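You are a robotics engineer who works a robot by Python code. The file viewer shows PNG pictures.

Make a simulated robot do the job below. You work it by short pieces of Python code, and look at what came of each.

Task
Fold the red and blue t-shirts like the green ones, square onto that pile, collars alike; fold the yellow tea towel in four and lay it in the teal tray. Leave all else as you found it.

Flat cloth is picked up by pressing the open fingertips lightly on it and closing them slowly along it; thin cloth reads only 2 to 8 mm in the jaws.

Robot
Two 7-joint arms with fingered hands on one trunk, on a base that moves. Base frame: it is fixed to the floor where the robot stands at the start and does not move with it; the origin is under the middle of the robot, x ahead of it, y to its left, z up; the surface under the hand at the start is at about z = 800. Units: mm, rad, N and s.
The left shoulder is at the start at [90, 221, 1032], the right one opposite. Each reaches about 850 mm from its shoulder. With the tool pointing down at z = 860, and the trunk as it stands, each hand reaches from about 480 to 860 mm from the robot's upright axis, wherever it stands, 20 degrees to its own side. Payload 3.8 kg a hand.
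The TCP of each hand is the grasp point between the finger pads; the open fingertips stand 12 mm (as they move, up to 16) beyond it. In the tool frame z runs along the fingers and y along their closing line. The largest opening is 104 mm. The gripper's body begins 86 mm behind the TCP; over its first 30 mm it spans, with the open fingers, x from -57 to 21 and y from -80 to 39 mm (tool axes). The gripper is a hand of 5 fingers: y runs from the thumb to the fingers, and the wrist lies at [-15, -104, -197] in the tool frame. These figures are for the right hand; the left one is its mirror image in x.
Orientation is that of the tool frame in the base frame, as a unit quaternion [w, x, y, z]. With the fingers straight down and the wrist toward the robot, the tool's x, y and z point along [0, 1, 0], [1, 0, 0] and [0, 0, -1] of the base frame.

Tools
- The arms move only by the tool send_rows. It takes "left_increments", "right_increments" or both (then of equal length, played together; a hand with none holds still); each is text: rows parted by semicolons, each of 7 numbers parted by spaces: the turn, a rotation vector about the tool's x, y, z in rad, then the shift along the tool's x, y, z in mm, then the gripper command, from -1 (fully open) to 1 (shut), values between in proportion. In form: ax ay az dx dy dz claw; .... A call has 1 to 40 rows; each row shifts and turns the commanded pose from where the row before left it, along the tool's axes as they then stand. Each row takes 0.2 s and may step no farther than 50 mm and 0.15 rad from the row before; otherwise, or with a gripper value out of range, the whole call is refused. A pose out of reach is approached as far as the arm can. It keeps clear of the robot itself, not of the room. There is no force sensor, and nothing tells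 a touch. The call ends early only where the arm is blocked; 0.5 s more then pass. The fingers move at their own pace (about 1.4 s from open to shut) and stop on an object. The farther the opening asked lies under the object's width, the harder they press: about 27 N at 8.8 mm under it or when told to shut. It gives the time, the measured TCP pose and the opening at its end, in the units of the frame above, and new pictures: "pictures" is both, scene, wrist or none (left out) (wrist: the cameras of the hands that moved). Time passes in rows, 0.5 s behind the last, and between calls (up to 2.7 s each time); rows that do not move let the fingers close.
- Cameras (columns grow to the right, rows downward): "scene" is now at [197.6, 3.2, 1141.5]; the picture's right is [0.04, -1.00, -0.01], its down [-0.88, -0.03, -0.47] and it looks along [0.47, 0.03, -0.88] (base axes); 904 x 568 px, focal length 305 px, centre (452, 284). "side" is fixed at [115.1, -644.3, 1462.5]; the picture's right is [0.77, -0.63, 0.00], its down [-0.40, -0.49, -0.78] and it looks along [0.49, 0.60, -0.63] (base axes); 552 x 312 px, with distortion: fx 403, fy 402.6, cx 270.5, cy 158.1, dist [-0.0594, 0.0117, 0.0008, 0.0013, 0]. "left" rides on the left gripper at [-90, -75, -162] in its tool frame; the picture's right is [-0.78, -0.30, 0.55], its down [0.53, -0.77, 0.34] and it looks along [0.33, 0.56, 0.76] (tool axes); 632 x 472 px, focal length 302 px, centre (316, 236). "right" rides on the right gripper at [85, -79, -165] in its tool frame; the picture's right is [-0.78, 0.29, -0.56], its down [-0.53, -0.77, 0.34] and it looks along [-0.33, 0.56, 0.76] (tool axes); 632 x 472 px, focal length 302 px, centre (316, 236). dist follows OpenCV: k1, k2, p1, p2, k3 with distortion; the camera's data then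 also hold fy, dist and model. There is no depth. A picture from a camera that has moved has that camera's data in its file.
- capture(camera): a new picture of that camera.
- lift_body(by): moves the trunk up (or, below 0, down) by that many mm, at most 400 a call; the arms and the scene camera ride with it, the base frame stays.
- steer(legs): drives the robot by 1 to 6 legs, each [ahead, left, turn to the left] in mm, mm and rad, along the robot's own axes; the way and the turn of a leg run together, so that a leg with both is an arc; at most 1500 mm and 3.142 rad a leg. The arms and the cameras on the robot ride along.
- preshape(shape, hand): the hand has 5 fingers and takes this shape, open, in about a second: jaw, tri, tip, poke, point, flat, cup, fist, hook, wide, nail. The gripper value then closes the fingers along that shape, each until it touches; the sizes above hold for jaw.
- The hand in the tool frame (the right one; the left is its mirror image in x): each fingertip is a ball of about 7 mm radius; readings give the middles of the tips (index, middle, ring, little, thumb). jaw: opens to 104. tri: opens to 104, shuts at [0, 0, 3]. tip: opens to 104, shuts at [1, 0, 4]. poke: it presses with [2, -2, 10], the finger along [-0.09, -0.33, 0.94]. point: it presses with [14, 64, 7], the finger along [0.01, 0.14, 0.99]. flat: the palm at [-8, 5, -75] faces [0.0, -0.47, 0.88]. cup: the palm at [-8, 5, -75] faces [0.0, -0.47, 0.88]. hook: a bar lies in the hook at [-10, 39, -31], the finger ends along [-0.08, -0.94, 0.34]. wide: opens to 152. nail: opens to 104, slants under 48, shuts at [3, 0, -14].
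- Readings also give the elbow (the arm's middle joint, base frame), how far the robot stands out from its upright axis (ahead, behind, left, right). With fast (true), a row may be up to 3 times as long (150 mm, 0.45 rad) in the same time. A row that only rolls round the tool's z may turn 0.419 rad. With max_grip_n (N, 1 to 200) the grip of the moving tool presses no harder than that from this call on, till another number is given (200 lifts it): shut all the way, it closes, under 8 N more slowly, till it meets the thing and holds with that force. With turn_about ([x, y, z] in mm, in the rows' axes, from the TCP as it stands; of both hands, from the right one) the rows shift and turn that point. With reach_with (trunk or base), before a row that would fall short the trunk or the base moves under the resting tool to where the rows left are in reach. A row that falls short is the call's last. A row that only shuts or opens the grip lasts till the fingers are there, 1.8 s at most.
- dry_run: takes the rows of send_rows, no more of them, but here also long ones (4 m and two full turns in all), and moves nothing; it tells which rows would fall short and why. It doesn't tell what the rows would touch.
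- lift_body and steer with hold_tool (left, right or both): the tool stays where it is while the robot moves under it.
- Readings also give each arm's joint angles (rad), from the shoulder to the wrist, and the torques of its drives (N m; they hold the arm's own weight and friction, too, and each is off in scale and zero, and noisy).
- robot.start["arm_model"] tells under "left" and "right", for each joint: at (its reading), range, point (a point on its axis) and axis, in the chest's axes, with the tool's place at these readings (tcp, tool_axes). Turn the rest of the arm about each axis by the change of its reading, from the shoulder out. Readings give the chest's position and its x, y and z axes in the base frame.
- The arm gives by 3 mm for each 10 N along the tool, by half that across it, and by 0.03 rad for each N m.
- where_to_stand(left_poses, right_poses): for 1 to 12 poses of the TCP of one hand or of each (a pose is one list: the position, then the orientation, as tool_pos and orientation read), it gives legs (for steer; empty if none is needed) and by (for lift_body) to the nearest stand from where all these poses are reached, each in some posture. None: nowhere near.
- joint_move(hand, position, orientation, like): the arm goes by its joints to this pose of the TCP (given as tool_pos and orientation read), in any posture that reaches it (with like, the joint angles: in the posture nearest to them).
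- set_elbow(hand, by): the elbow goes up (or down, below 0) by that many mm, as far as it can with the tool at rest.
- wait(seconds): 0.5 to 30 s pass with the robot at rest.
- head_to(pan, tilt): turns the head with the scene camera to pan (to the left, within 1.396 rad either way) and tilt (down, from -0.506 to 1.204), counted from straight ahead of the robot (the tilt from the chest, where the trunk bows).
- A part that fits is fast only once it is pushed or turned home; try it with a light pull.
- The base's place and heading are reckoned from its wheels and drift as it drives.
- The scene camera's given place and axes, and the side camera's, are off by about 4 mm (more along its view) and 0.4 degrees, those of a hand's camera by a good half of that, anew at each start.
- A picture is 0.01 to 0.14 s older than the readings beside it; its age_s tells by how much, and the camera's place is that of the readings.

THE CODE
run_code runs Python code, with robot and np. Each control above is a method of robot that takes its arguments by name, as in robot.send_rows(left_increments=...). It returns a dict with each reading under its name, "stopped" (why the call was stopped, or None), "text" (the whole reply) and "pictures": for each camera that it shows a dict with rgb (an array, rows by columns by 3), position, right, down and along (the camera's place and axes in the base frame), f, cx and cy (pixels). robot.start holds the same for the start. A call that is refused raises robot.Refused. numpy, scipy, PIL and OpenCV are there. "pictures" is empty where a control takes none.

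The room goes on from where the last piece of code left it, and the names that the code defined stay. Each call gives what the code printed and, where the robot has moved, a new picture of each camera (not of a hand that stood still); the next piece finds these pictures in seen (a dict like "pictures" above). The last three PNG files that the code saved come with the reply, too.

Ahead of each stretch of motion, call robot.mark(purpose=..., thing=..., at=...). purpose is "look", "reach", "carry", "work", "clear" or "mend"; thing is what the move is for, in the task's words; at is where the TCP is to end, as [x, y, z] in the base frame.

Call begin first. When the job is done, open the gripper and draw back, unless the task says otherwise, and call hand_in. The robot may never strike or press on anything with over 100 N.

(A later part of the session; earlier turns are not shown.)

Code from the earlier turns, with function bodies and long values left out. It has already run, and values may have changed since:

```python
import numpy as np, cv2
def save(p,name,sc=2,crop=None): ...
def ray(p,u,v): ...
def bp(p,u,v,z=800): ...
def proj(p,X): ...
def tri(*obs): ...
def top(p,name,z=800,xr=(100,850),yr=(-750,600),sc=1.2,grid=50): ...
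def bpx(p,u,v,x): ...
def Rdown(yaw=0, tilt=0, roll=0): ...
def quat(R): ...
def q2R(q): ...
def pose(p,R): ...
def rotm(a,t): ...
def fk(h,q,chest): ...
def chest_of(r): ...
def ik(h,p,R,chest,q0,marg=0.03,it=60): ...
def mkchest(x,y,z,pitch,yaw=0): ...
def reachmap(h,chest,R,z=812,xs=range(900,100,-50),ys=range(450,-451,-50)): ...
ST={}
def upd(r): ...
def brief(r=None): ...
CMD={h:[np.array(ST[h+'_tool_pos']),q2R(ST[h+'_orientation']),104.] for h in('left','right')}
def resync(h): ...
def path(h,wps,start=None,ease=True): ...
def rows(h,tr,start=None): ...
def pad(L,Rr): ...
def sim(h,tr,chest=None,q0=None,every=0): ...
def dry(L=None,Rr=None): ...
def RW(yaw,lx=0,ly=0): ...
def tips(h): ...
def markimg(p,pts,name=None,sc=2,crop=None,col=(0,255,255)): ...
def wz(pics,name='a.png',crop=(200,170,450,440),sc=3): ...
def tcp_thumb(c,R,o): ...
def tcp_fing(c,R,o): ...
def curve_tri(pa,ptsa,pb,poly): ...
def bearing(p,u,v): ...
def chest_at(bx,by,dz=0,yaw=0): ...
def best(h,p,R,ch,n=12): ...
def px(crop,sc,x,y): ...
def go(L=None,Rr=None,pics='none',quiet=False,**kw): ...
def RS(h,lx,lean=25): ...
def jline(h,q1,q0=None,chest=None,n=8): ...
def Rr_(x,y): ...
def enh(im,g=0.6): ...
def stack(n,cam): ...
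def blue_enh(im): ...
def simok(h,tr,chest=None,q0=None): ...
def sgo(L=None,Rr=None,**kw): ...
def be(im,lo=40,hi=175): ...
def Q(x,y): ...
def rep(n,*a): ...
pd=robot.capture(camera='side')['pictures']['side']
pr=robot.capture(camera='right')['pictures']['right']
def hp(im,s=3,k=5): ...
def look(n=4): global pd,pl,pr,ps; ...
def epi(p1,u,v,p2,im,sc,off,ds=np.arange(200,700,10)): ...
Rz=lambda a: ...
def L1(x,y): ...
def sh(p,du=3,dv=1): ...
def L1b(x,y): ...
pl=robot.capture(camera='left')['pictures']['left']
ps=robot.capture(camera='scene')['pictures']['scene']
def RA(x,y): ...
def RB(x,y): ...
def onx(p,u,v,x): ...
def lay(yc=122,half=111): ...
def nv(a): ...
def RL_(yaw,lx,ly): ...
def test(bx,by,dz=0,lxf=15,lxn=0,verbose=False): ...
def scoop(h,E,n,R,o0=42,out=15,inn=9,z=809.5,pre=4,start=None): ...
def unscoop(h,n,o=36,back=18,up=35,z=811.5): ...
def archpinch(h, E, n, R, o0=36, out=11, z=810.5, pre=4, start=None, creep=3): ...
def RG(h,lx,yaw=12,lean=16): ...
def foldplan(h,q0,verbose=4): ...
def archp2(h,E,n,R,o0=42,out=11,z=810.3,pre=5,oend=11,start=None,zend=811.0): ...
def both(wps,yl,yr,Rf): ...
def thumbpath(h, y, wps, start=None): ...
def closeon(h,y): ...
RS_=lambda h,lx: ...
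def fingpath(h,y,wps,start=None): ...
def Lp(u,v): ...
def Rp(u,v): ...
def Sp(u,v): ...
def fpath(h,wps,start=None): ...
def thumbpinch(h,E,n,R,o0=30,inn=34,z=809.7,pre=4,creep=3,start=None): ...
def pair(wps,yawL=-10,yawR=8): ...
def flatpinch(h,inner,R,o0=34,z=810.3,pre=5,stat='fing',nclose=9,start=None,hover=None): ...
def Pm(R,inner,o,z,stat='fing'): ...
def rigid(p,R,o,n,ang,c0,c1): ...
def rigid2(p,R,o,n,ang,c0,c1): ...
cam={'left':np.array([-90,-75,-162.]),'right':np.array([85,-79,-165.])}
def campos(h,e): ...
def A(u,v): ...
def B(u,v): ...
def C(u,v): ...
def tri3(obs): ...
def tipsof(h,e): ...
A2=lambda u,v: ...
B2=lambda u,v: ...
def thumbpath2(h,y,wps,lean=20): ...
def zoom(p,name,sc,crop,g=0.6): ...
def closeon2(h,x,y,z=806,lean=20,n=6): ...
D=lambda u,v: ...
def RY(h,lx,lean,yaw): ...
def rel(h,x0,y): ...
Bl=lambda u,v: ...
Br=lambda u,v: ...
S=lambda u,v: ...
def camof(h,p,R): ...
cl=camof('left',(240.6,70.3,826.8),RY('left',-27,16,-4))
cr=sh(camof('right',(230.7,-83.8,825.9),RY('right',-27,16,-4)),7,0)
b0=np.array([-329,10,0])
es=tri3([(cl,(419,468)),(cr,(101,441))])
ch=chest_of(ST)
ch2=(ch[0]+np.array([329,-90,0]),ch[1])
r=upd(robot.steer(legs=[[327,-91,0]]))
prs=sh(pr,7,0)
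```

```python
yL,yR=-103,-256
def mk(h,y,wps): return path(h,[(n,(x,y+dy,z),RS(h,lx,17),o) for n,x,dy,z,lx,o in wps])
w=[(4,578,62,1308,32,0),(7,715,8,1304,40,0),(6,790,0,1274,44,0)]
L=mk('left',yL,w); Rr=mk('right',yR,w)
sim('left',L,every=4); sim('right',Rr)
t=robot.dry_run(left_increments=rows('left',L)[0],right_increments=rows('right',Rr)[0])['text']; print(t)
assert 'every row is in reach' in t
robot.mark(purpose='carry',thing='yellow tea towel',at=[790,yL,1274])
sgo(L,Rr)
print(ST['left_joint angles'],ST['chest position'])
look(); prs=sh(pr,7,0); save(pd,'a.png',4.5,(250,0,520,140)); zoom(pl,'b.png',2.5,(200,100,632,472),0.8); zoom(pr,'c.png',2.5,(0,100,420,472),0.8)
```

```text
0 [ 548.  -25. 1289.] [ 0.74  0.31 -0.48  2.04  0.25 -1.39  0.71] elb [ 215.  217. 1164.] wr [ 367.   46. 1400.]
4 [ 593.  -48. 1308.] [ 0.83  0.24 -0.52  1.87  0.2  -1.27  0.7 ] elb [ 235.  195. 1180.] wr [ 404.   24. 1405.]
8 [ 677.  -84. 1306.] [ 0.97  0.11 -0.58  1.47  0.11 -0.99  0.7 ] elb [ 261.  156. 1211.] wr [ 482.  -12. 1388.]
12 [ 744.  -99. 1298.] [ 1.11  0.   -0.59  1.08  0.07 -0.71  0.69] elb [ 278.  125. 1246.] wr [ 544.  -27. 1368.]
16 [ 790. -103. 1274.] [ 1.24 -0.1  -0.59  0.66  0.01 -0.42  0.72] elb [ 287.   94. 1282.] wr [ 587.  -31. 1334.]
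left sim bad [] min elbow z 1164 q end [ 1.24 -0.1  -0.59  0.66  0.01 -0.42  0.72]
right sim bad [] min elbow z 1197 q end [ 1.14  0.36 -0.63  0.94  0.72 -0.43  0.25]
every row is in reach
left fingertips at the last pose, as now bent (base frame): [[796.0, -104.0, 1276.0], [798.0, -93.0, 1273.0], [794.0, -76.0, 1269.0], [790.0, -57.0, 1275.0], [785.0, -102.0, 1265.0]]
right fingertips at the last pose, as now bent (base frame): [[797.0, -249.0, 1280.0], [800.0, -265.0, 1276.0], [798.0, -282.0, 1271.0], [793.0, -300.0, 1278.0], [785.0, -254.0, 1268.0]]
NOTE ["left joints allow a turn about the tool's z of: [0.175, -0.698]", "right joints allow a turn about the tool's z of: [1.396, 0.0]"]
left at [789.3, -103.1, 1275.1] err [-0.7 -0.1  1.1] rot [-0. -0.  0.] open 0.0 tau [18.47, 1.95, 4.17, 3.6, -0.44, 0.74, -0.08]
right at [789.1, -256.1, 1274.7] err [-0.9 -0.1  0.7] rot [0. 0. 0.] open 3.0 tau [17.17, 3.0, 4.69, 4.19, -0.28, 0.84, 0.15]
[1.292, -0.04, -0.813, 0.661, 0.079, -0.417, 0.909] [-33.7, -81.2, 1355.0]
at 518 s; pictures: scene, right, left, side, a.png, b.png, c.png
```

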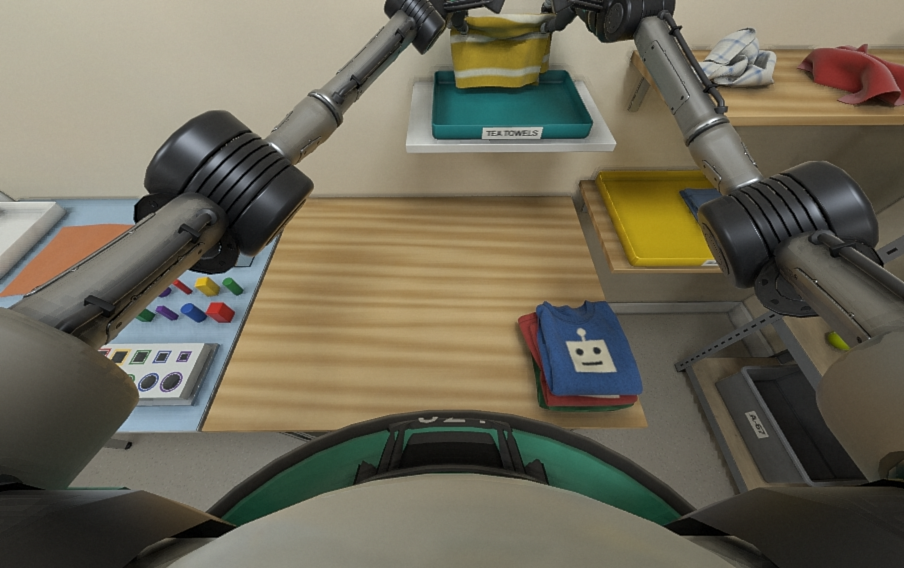

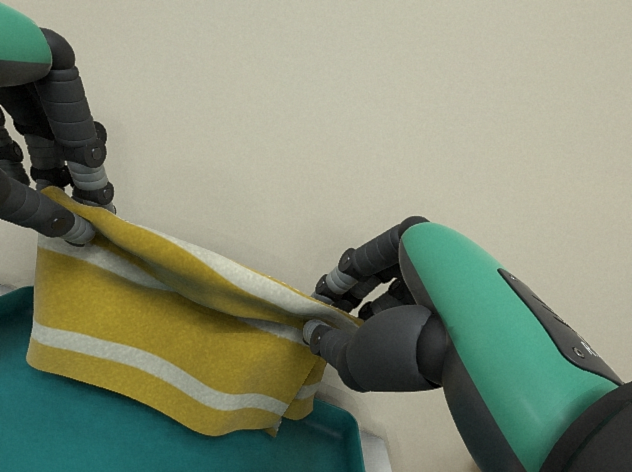

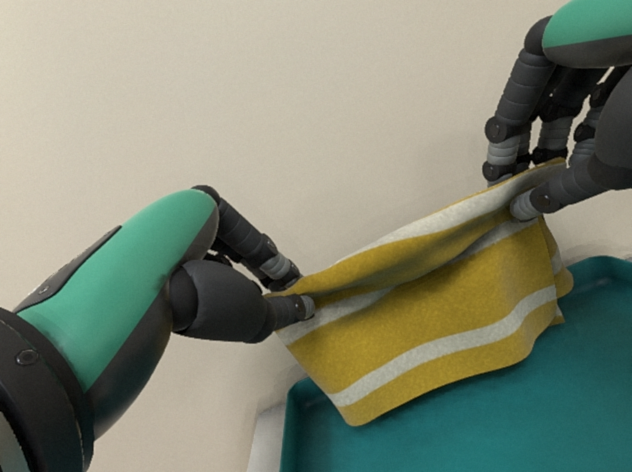

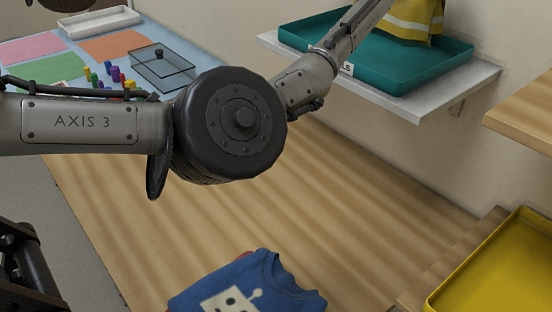

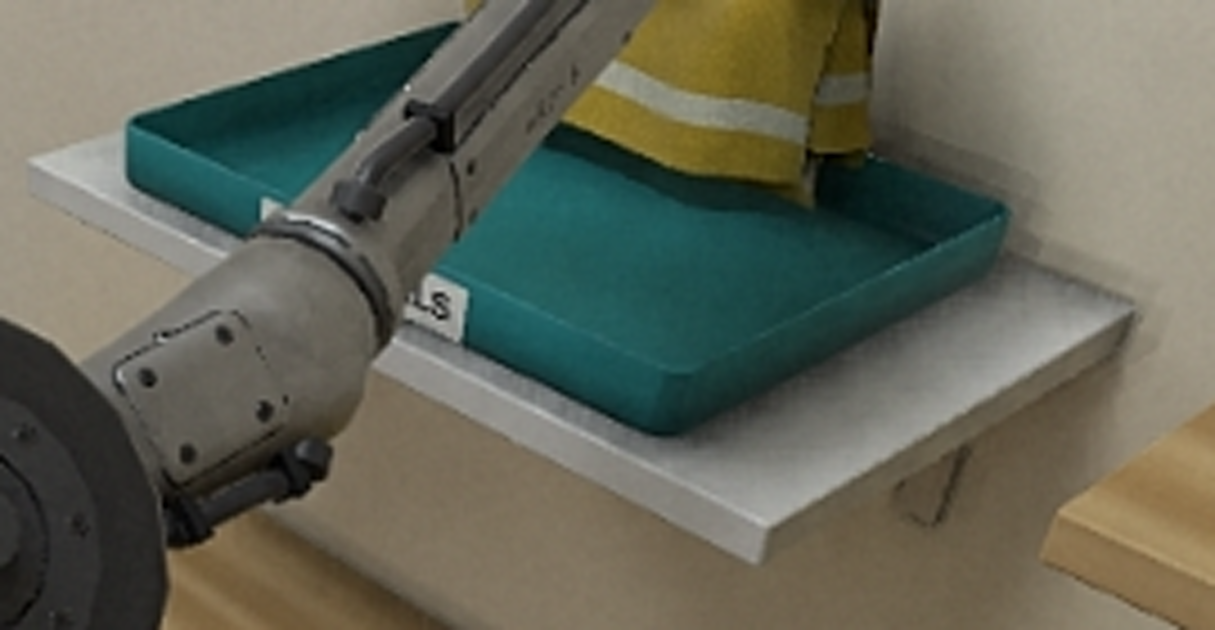

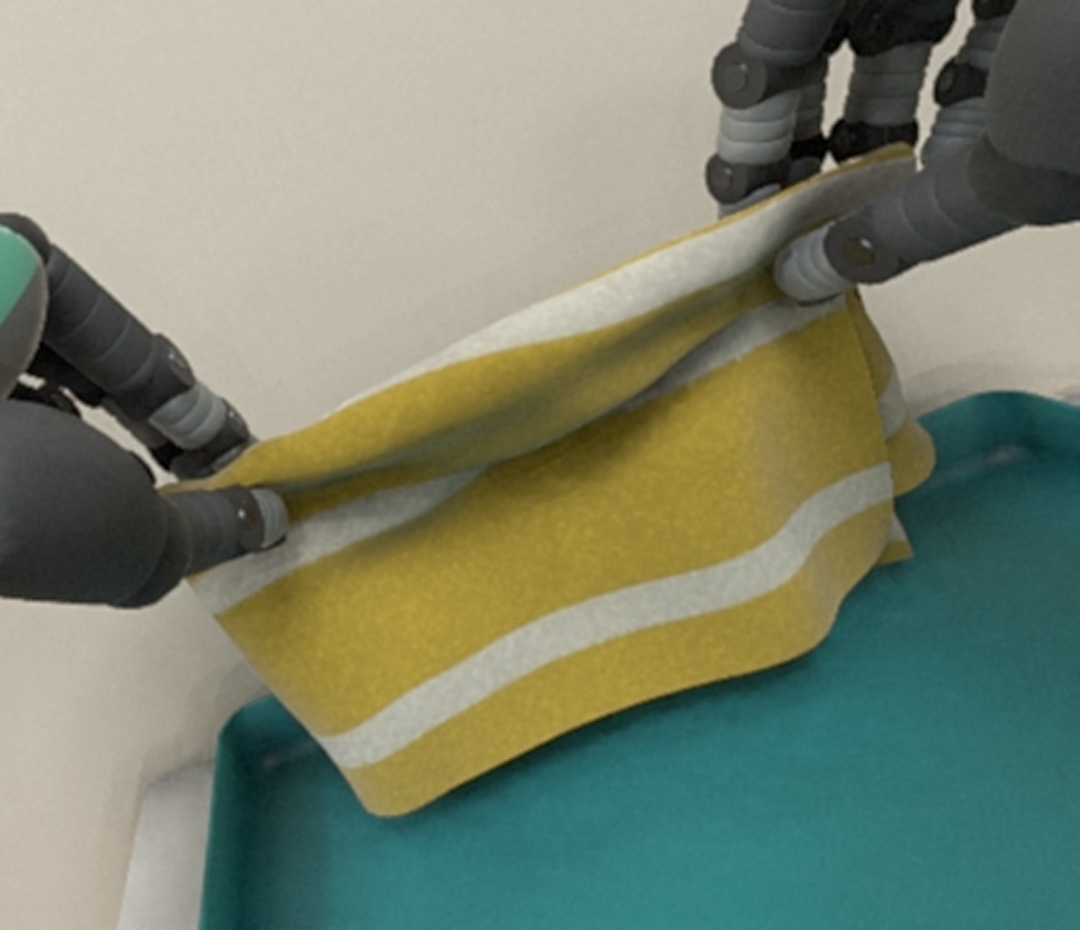

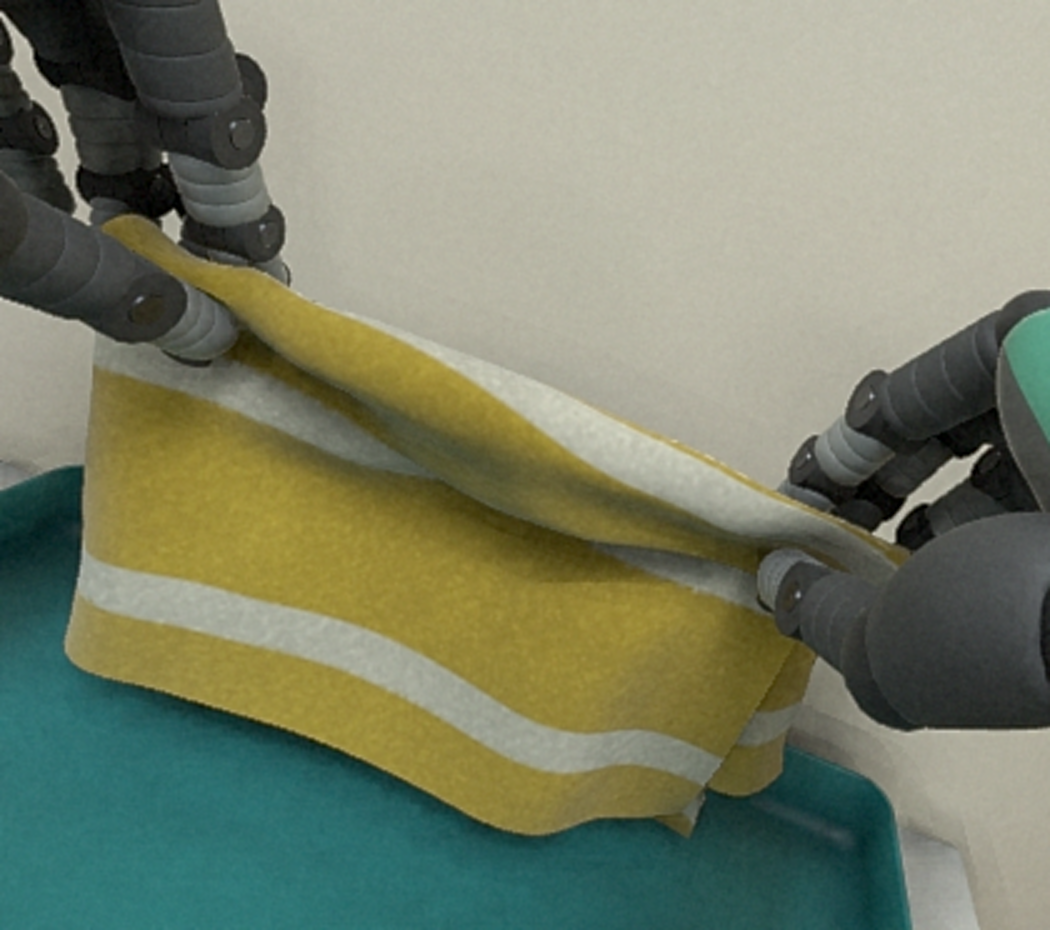

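```python
Bl=lambda u,v:(200+u/2.5,100+v/2.5); Br=lambda u,v:(u/2.5,100+v/2.5)
save(ps,'a.png',5,(395,0,635,165))
print('thumb L',proj(pl,tips('left')[4]),Bl(262,520),' thumb R in pl',proj(pl,tips('right')[4]),Bl(803,270))
print('thumb R',proj(pr,tips('right')[4]),Br(785,580),' thumb L in pr',proj(pr,tips('left')[4]),Br(208,330))
plc=sh(pl,*(np.array(proj(pl,tips('right')[4]))-Bl(803,270))); prc=sh(pr,*(np.array(proj(pr,tips('left')[4]))-Br(208,330)))
for a,b in((pl,prs),(plc,prc)):
    print('floor far-right',tri3([(a,Bl(1010,455)),(b,Br(843,838)),(ps,(490+440/6,50+193/6))]))
    print('lowest corner right',tri3([(a,Bl(912,557)),(b,Br(690,838))]),'left',tri3([(a,Bl(378,813)),(b,Br(68,660))]))
    print('rim far-right',tri3([(a,Bl(1015,392)),(b,Br(882,790)),(ps,(490+462/6,50+126/6))]))
```

```text
thumb L [305.21 307.54] (304.8, 308.0)  thumb R in pl [532.28 205.12] (521.2, 208.0)
thumb R [320.86 328.07] (314.0, 332.0)  thumb L in pr [ 83.9  231.06] (83.2, 232.0)
floor far-right (array([ 850.8, -335.7, 1145.8]), [2.4, 2.3, 2.1])
lowest corner right (array([ 823.4, -276.2, 1146.5]), [0.9, 0.9]) left (array([ 794.5,  -90.7, 1156.6]), [1.6, 1.6])
rim far-right (array([ 847.7, -337.8, 1171.1]), [0.7, 1.0, 0.4])
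floor far-right (array([ 837.2, -329.5, 1154.2]), [2.9, 5.0, 3.1])
lowest corner right (array([ 788.3, -261.7, 1178.7]), [0.3, 0.3]) left (array([ 766. , -106.3, 1185.4]), [0.3, 0.3])
rim far-right (array([ 833.4, -330.9, 1179. ]), [3.2, 4.4, 2.4])
at 518 s; pictures: a.png
```

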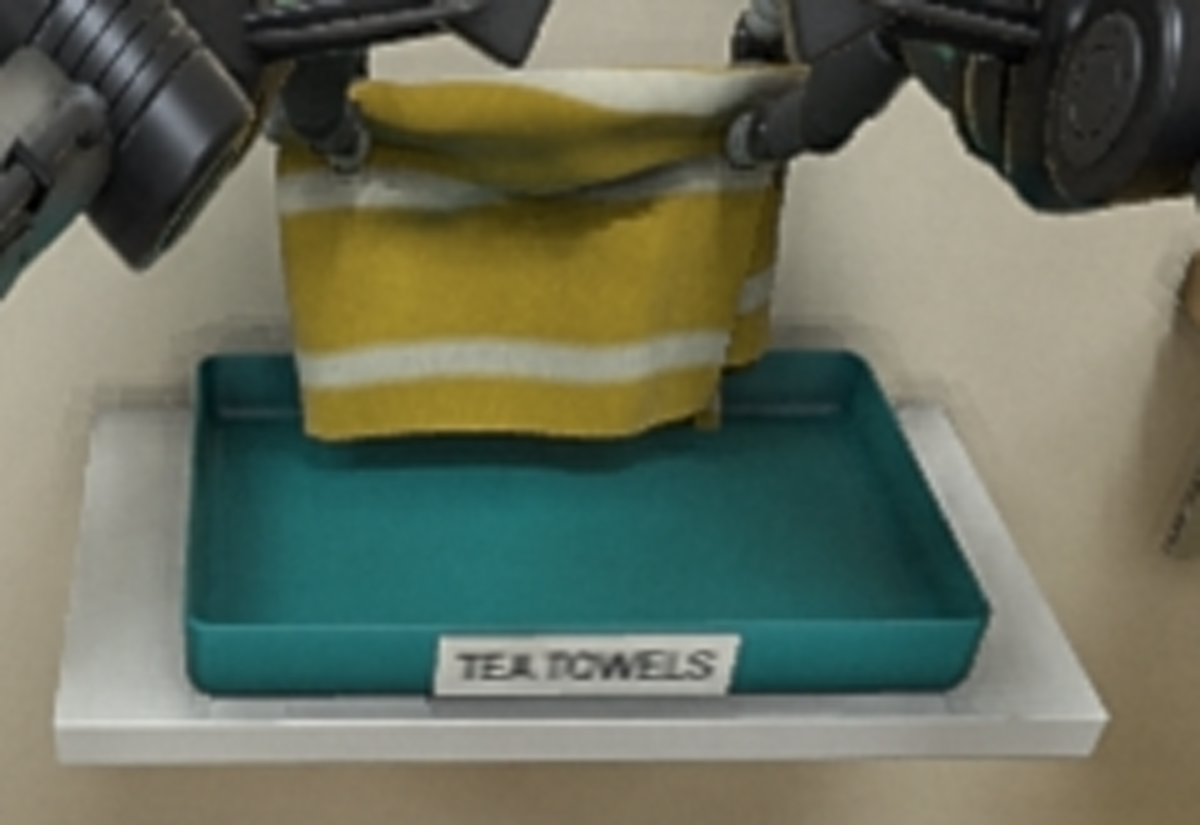

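```python
S=lambda u,v:(395+u/5,v/5)
for nm,a,b,c in [('low right corner',(912,557),(690,838),(717,428)),('left corner',(378,813),(68,660),(312,436)),('bulge',(812,650),(535,833),(600,437)),('right outer',(932,468),(778,778),(765,358))]:
    print(nm,tri3([(pl,Bl(*a)),(prs,Br(*b)),(ps,S(*c))]))
print('thumbs in scene',[((np.array(proj(ps,tips(h)[4]))-[395,0])*5).round() for h in('left','right')])
print('front rim',bp(ps,*S(200,622),1171).round(),bp(ps,*S(980,616),1171).round(),'front base',onx(ps,*S(210,695),626).round(),onx(ps,*S(950,690),626).round(),'shelf front',onx(ps,*S(60,722),610).round())
print('floor back',onx(ps,*S(225,418),843).round(),onx(ps,*S(835,416),843).round())
```

```text
low right corner (array([ 815.6, -272.4, 1154.4]), [1.3, 1.8, 0.8])
left corner (array([ 791.3,  -91.8, 1160.8]), [0.8, 2.5, 1.7])
bulge (array([ 790.8, -221.9, 1161.4]), [1.5, 4.5, 6.0])
right outer (array([ 822.8, -289.8, 1178.5]), [3.1, 3.4, 1.9])
thumbs in scene [array([349., 146.]), array([753., 138.])]
front rim [ 626.  -48. 1171.] [ 631. -337. 1171.] front base [ 626.  -51. 1143.] [ 626. -334. 1145.] shelf front [ 610.    6. 1141.]
floor back [ 843.  -51. 1147.] [ 843. -332. 1148.]
at 518 s; pictures: none, as the robot has not moved
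```

```python
def intool(p,uv,h,xoff=0):
    T=np.array(ST[h+'_tool_pos']); R=q2R(ST[h+'_orientation']); o=R.T@(np.array(p['position'])-T); d=R.T@ray(p,*uv); return (o+d*(xoff-o[0])/d[0])
# underside of the left thumb seen by right cam, and of the right thumb seen by left cam
und=[]
for uv in [(205,362),(135,342),(85,322),(0,295)]: und.append(intool(pr,Br(*uv),'left'))
plc=sh(pl,11,-3)
for uv in [(815,305),(875,283),(930,258),(985,232),(1040,226),(1079,215)]: und.append(intool(plc,Bl(*uv),'right'))
und=np.array(und); print(und.round())
for lx in (25,15,5):
    R=RS('right',lx,17); print(lx,(und@R.T)[:,[0,2]].round().tolist())
```

```text
[[  0. -17.   8.]
 [  0. -23.  -8.]
 [  0. -26. -19.]
 [  0. -32. -33.]
 [  0. -15.   8.]
 [  0. -21.  -7.]
 [  0. -25. -19.]
 [  0. -29. -30.]
 [  0. -34. -37.]
 [  0. -37. -42.]]
25 [[-12.0, -14.0], [-24.0, -3.0], [-32.0, 5.0], [-42.0, 16.0], [-10.0, -13.0], [-22.0, -3.0], [-31.0, 6.0], [-38.0, 14.0], [-46.0, 18.0], [-50.0, 21.0]]
15 [[-14.0, -12.0], [-25.0, 2.0], [-30.0, 11.0], [-39.0, 23.0], [-13.0, -11.0], [-22.0, 1.0], [-29.0, 11.0], [-35.0, 21.0], [-42.0, 25.0], [-46.0, 30.0]]
5 [[-16.0, -9.0], [-24.0, 6.0], [-28.0, 16.0], [-34.0, 29.0], [-14.0, -9.0], [-22.0, 5.0], [-27.0, 16.0], [-31.0, 26.0], [-37.0, 32.0], [-40.0, 37.0]]
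at 518 s; pictures: none, as the robot has not moved
```

```python
w=[(2,786,0,1264,44,0),(3,769,-1,1255,44,0),(3,745,-2,1241,42,0),(4,716,-3,1215,38,0),(4,694,-3,1187,31,0),(4,681,-3,1167,25,0)]
L=mk('left',yL,w); Rr=mk('right',yR,w)
sim('left',L); sim('right',Rr)
t=robot.dry_run(left_increments=rows('left',L)[0],right_increments=rows('right',Rr)[0])['text']; print(t)
assert 'every row is in reach' in t
robot.mark(purpose='carry',thing='yellow tea towel',at=[681,yL-3,1167])
sgo(L,Rr)
print(tips('left').round(),tips('right').round())
look(); save(ps,'a.png',5,(395,0,635,165)); zoom(pl,'b.png',2.5,(200,60,632,440),0.8); zoom(pr,'c.png',2.5,(0,60,420,440),0.8)
```

```text
left sim bad [] min elbow z 1209 q end [ 0.99  0.16 -0.83  1.26  0.23 -0.89  0.9 ]
right sim bad [] min elbow z 1192 q end [ 0.81  0.53 -0.53  1.43  0.62 -0.83  0.48]
every row is in reach
left fingertips at the last pose, as now bent (base frame): [[687.0, -108.0, 1167.0], [688.0, -97.0, 1163.0], [683.0, -80.0, 1161.0], [681.0, -61.0, 1168.0], [672.0, -106.0, 1160.0]]
right fingertips at the last pose, as now bent (base frame): [[689.0, -252.0, 1170.0], [691.0, -268.0, 1165.0], [687.0, -285.0, 1161.0], [685.0, -302.0, 1169.0], [673.0, -257.0, 1163.0]]
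NOTE ["left joints allow a turn about the tool's z of: [0.698, -1.396]", "right joints allow a turn about the tool's z of: [2.094, -1.396]"]
left at [679.8, -105.8, 1169.3] err [-1.2  0.2  2.3] rot [-0. -0.  0.] open 0.0 tau [15.62, 0.69, 5.44, 2.61, -0.43, 0.5, -0.03]
right at [679.8, -258.2, 1169.1] err [-1.2  0.8  2.1] rot [ 0.   -0.01  0.  ] open 3.0 tau [12.75, 4.41, 5.12, 3.05, -0.27, 0.45, 0.05]
[[ 687. -108. 1168.]
 [ 688.  -96. 1164.]
 [ 683.  -80. 1162.]
 [ 681.  -61. 1169.]
 [ 672. -106. 1161.]] [[ 689. -251. 1171.]
 [ 691. -268. 1166.]
 [ 687. -285. 1162.]
 [ 685. -302. 1170.]
 [ 674. -256. 1163.]]
at 522 s; pictures: scene, right, left, side, a.png, b.png, c.png
```

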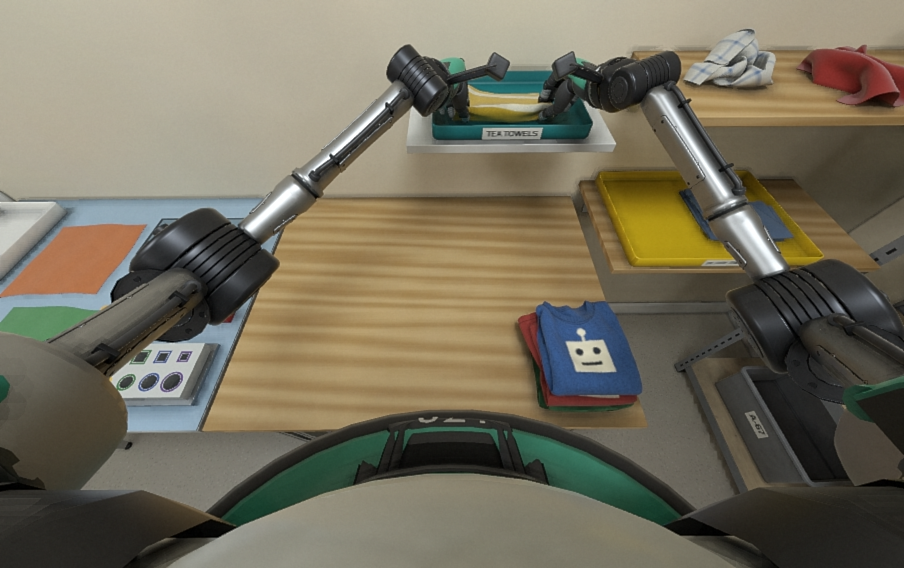

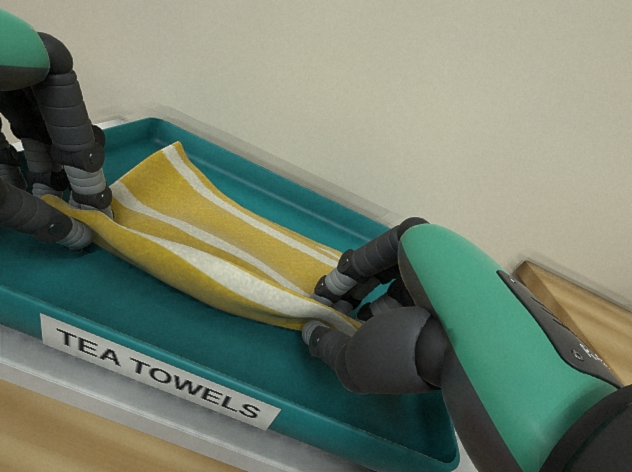

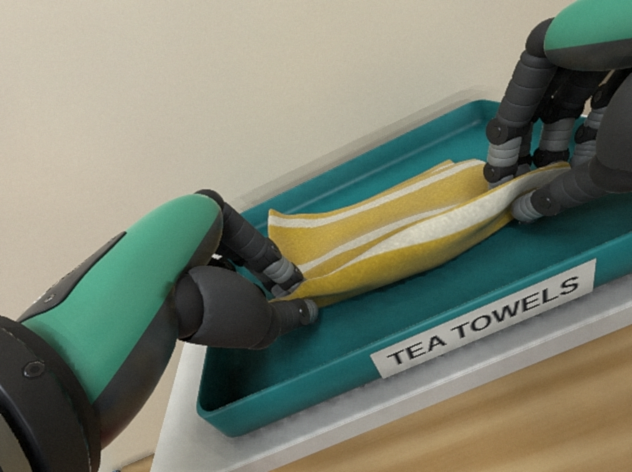

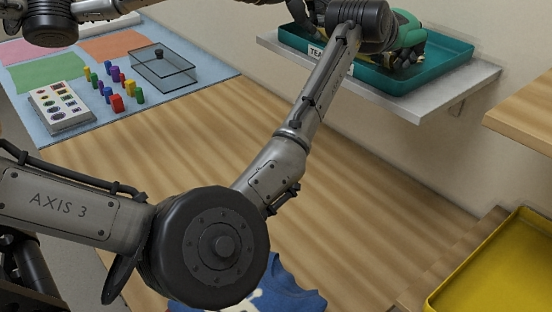

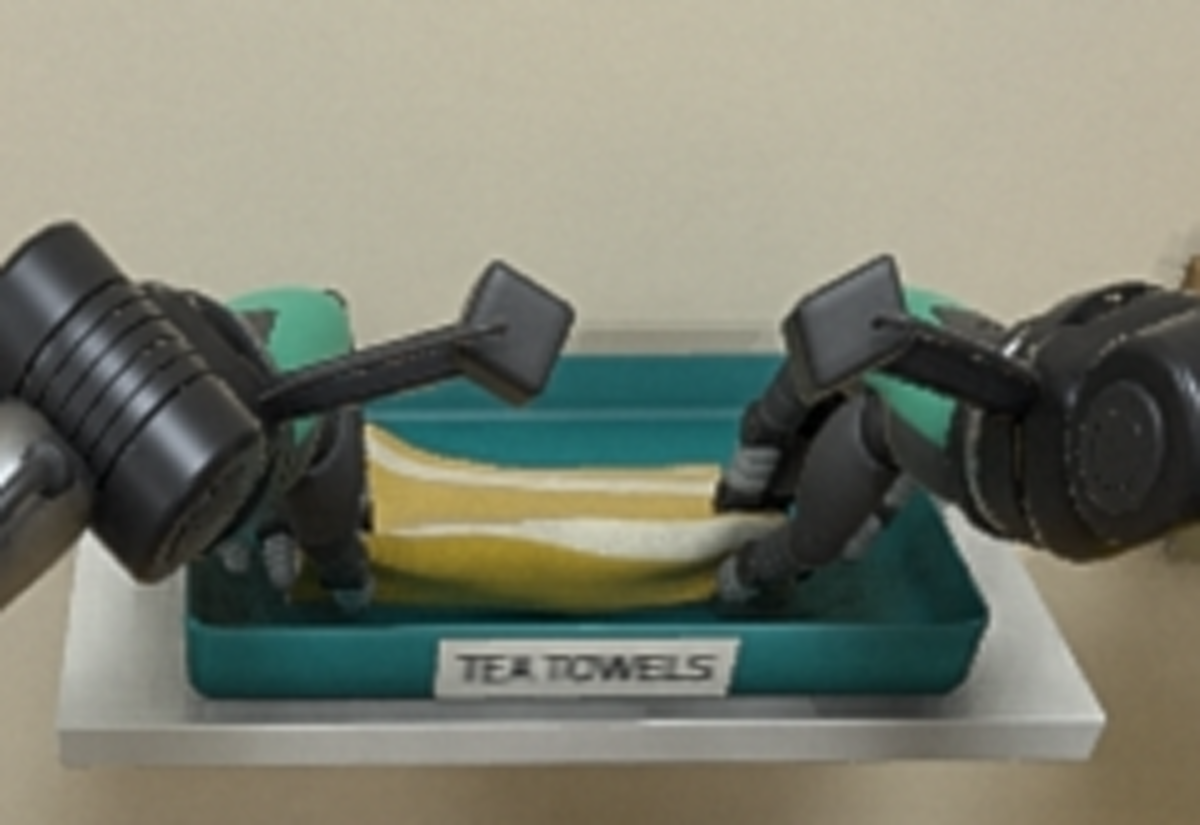

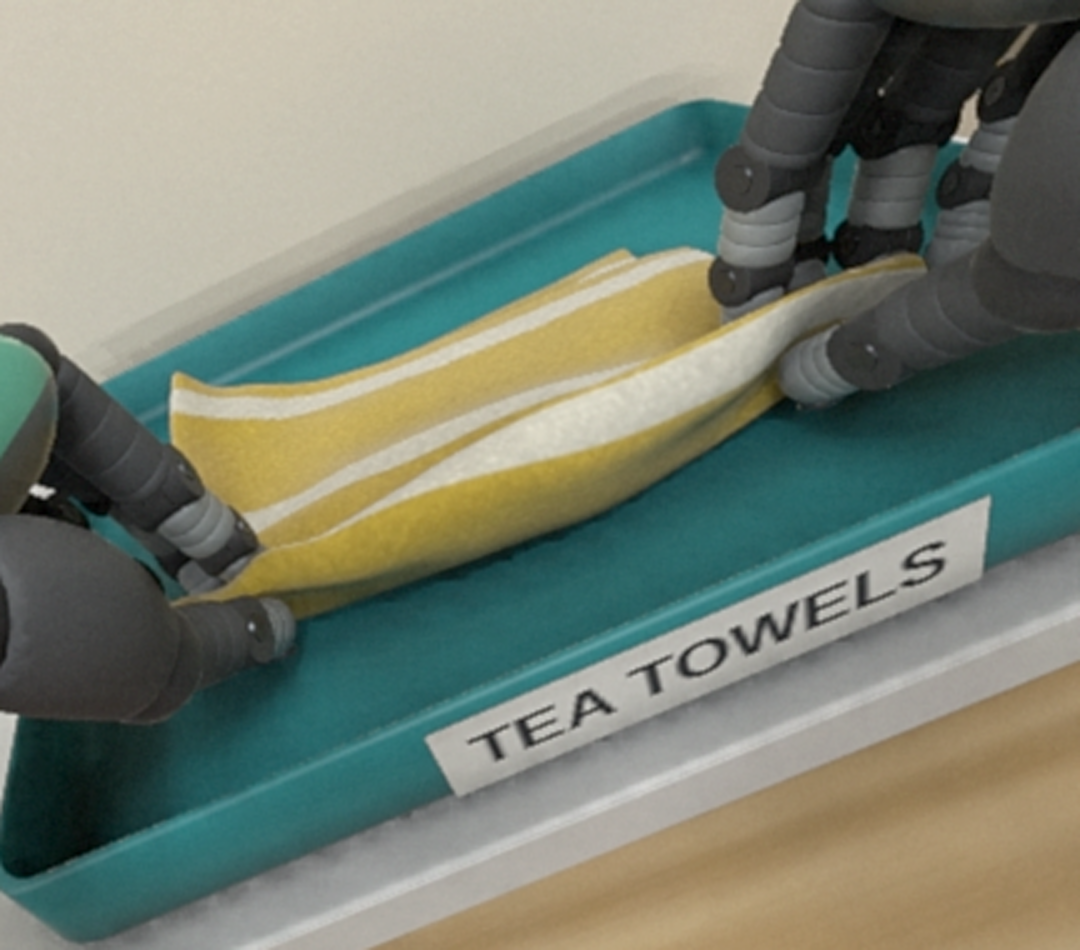

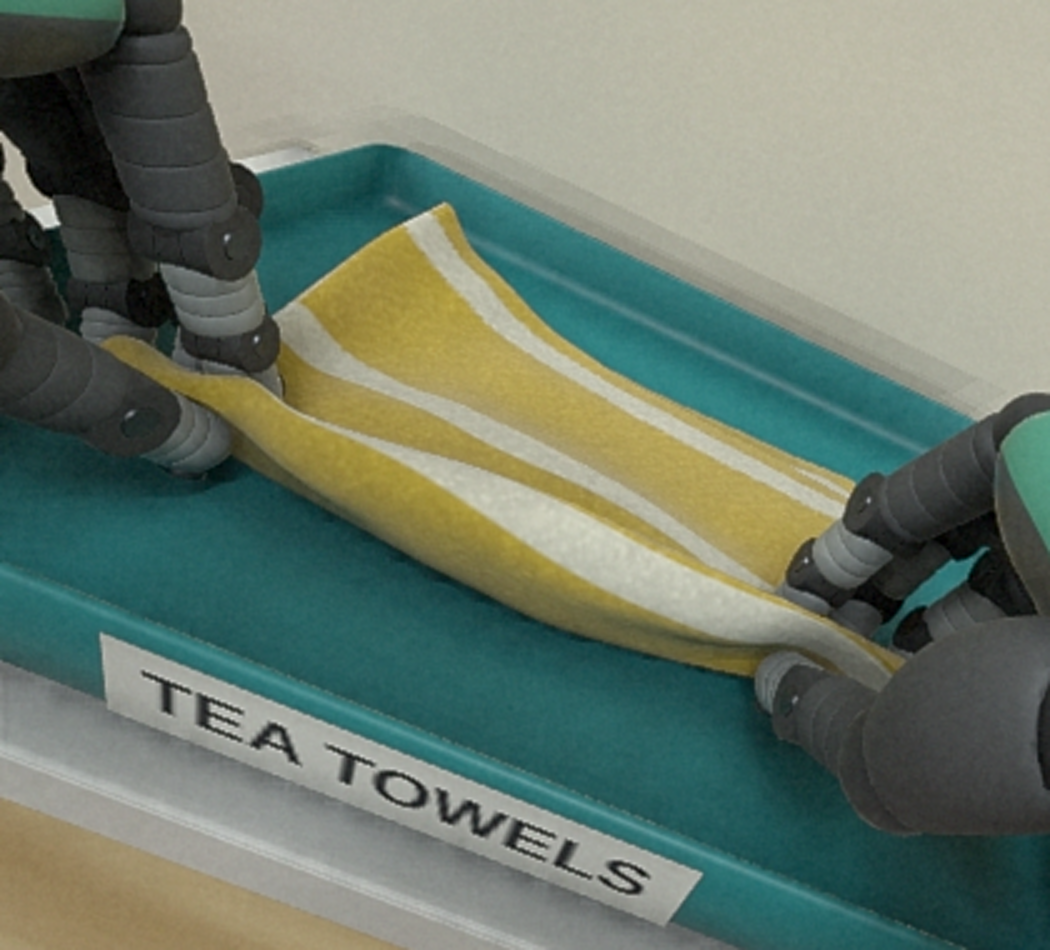

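```python
def tp(h,y,wps):
    p,R,o=CMD[h]; o=4; c0=p+R@np.array([0,-(o/2+7.5),2.7])
    t=path(h,[(n,(x,y,z),RS(h,lx,17),oo) for n,x,z,lx,oo in wps],start=[c0,R,o])
    return [[tcp_thumb(c,R,o),R,o] for c,R,o in t]
w=[(3,666,1161,24,20),(3,655,1166,20,32),(3,648,1188,15,46),(5,646,1232,10,60)]
L=tp('left',-106,w); Rr=tp('right',-258,w)
for e in Rr[::2]: print(e[0].round(),tipsof('right',e)[[0,2,4]].round().tolist())
t=robot.dry_run(left_increments=rows('left',L)[0],right_increments=rows('right',Rr)[0])['text']; print(t)
assert 'every row is in reach' in t
robot.mark(purpose='clear',thing='yellow tea towel',at=L[-1][0].round().tolist())
sgo(L,Rr)
look(); save(ps,'a.png',5,(395,0,635,165)); zoom(pl,'b.png',2.5,(200,100,632,472),0.8); zoom(pr,'c.png',2.5,(0,100,420,472),0.8)
```

```text
[ 681. -259. 1168.] [[693.0, -252.0, 1171.0], [696.0, -286.0, 1166.0], [671.0, -258.0, 1161.0]]
[ 681. -259. 1170.] [[697.0, -252.0, 1175.0], [701.0, -286.0, 1170.0], [666.0, -258.0, 1161.0]]
[ 678. -259. 1174.] [[698.0, -252.0, 1179.0], [701.0, -286.0, 1174.0], [658.0, -258.0, 1164.0]]
[ 676. -259. 1182.] [[700.0, -252.0, 1188.0], [703.0, -286.0, 1182.0], [652.0, -258.0, 1171.0]]
[ 677. -259. 1198.] [[706.0, -252.0, 1204.0], [709.0, -286.0, 1199.0], [648.0, -258.0, 1188.0]]
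[ 679. -259. 1215.] [[711.0, -252.0, 1220.0], [713.0, -286.0, 1214.0], [647.0, -258.0, 1205.0]]
[ 681. -259. 1232.] [[716.0, -252.0, 1237.0], [719.0, -286.0, 1231.0], [646.0, -258.0, 1222.0]]
every row is in reach
left fingertips at the last pose, as now bent (base frame): [[688.0, -107.0, 1239.0], [687.0, -96.0, 1235.0], [682.0, -79.0, 1234.0], [682.0, -60.0, 1241.0], [672.0, -105.0, 1236.0]]
right fingertips at the last pose, as now bent (base frame): [[690.0, -251.0, 1241.0], [691.0, -268.0, 1237.0], [687.0, -285.0, 1234.0], [686.0, -302.0, 1242.0], [674.0, -256.0, 1238.0]]
NOTE ["left joints allow a turn about the tool's z of: [1.047, -0.873]", "right joints allow a turn about the tool's z of: [1.396, -1.047]"]
left at [681.2, -104.7, 1241.6] err [-1.3  0.5  0.5] rot [-0. -0. -0.] open 59.2 tau [18.37, -0.34, 5.54, 4.03, -0.24, 1.09, -0.04]
right at [681.3, -258.4, 1241.5] err [-1.2  0.4  0.4] rot [ 0.   -0.   -0.01] open 57.7 tau [15.96, 1.25, 4.51, 4.01, -0.14, 0.76, 0.17]
at 526 s; pictures: scene, right, left, side, a.png, b.png, c.png
```

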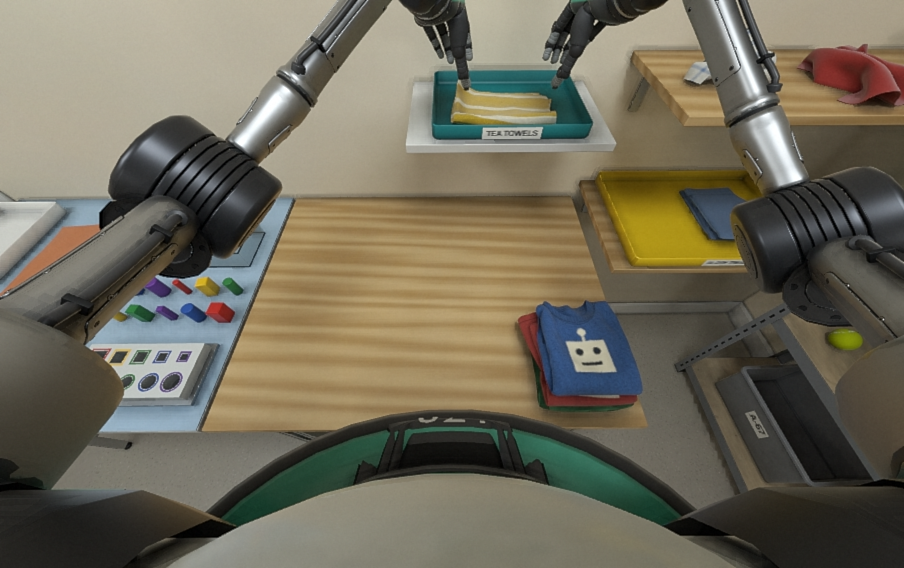

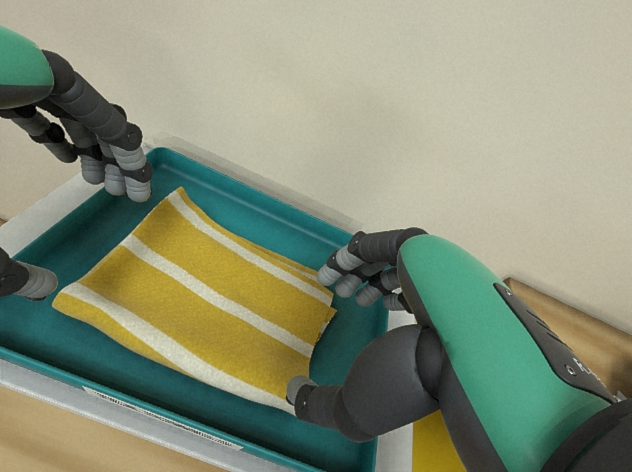

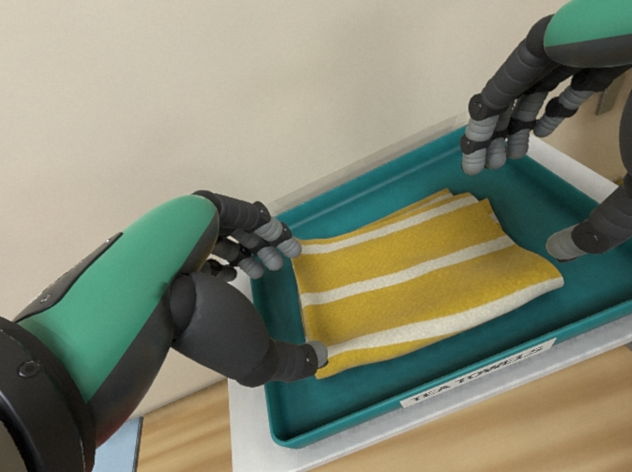

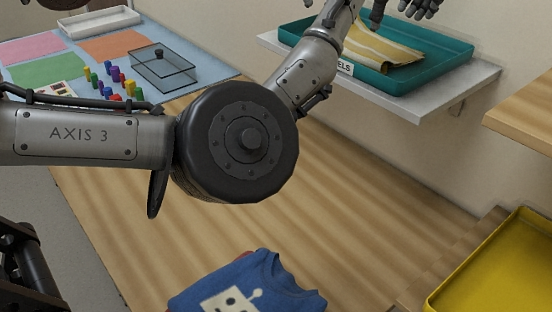

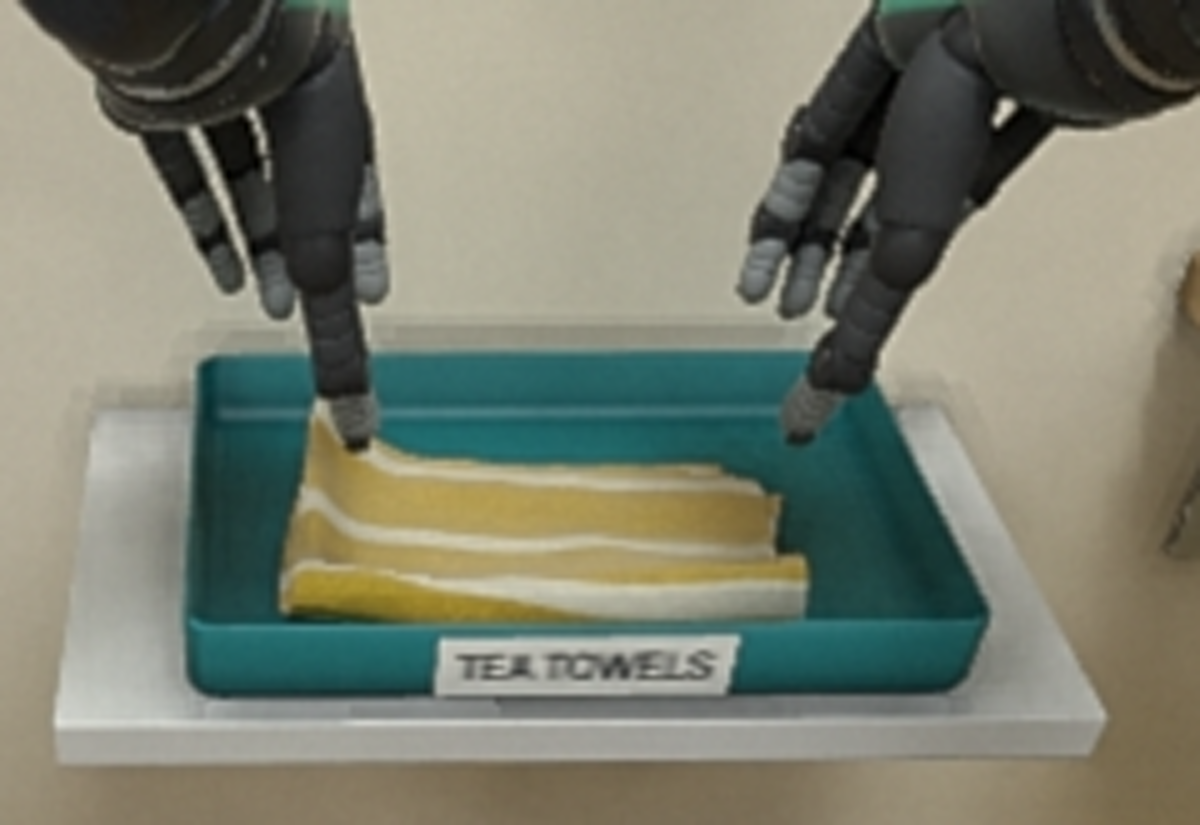

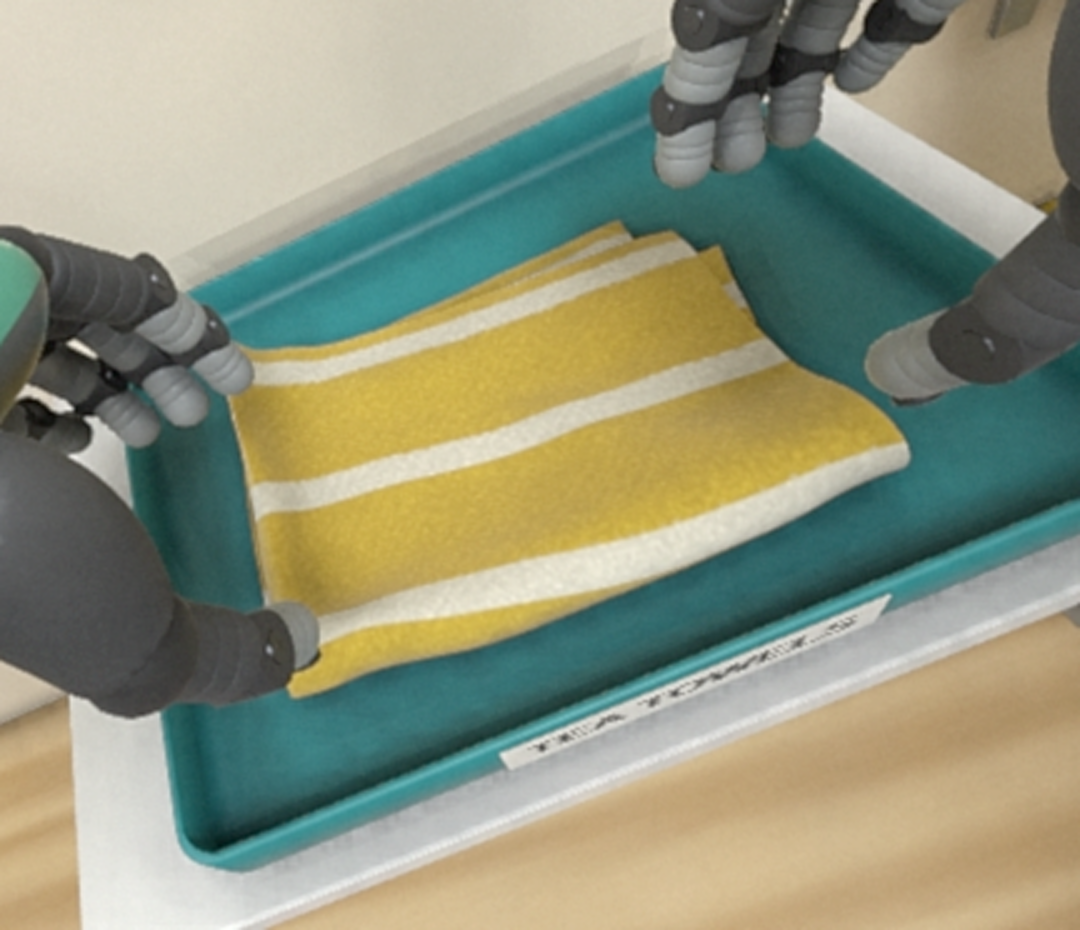

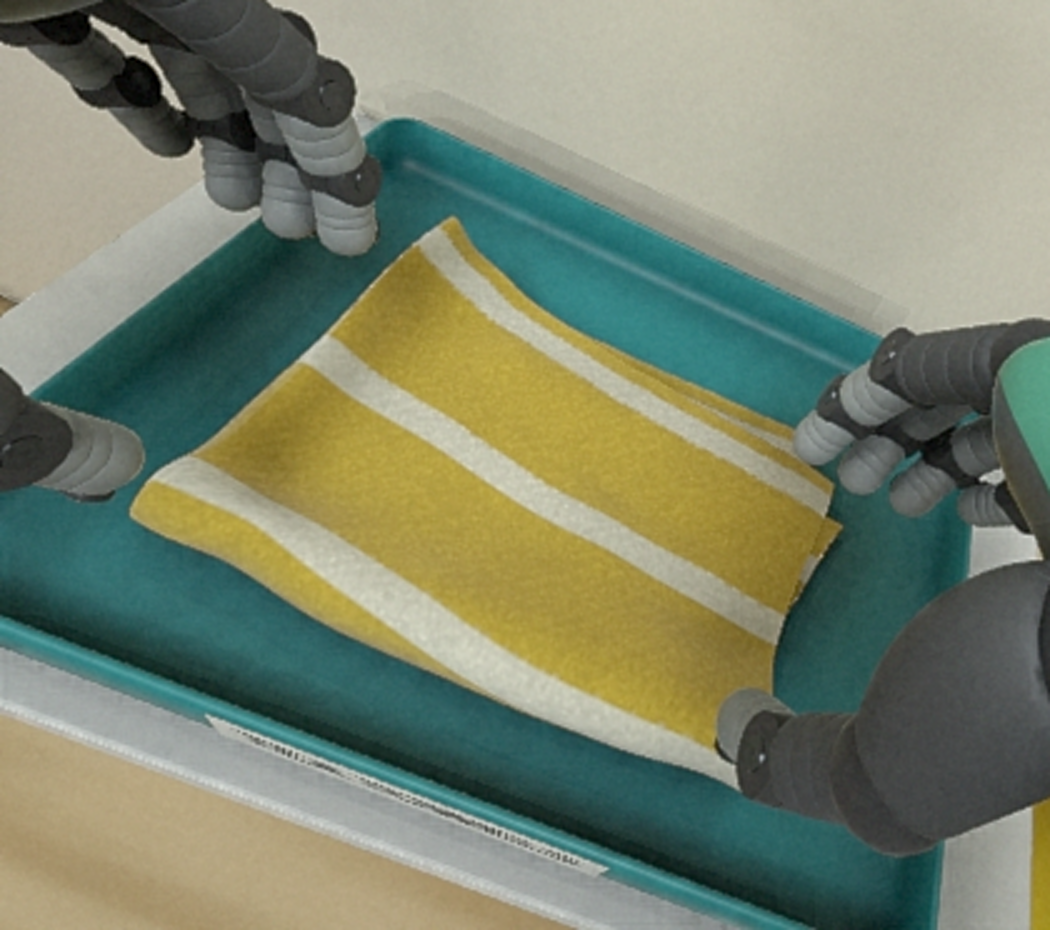

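```python
prs=sh(pr,7,0)
Bl=lambda u,v:(200+u/2.5,100+v/2.5); Br=lambda u,v:(u/2.5,100+v/2.5)
print('far-left top',tri3([(prs,Br(452,216)),(ps,S(320,398))]))
print('near-left',tri3([(pl,Bl(293,695)),(prs,Br(132,514)),(ps,S(282,608))]))
print('far-right A (2nd layer)',tri3([(pl,Bl(618,222)),(ps,S(718,465))]))
print('far-right B (top)',tri3([(pl,Bl(672,232)),(prs,Br(832,483)),(ps,S(755,480))]))
print('far-right C',tri3([(pl,Bl(720,246)),(prs,Br(842,526)),(ps,S(780,496))]))
print('near-right',tri3([(pl,Bl(908,450)),(ps,S(806,585))]))
sl=stack(8,'left'); sd=stack(8,'side')
zoom(sl,'a.png',7,(400,160,580,310),0.9); zoom(sd,'b.png',8,(320,0,480,100),0.7)
top(pl,'c.png',z=1152,xr=(600,870),yr=(-360,-20),sc=3)
```

```text
far-left top (array([ 807.7,  -95.1, 1169.4]), [1.2, 1.2])
near-left (array([ 659. ,  -80.5, 1156.7]), [0.6, 2.8, 2.8])
far-right A (2nd layer) (array([ 795.9, -270.8, 1148.6]), [0.1, 0.1])
far-right B (top) (array([ 775.8, -285.2, 1151. ]), [2.1, 4.1, 2.0])
far-right C (array([ 756.2, -292.5, 1154. ]), [1.9, 4.3, 2.6])
near-right (array([ 652.7, -276.3, 1170.5]), [0.6, 0.6])
at 526 s; pictures: a.png, b.png, c.png
```

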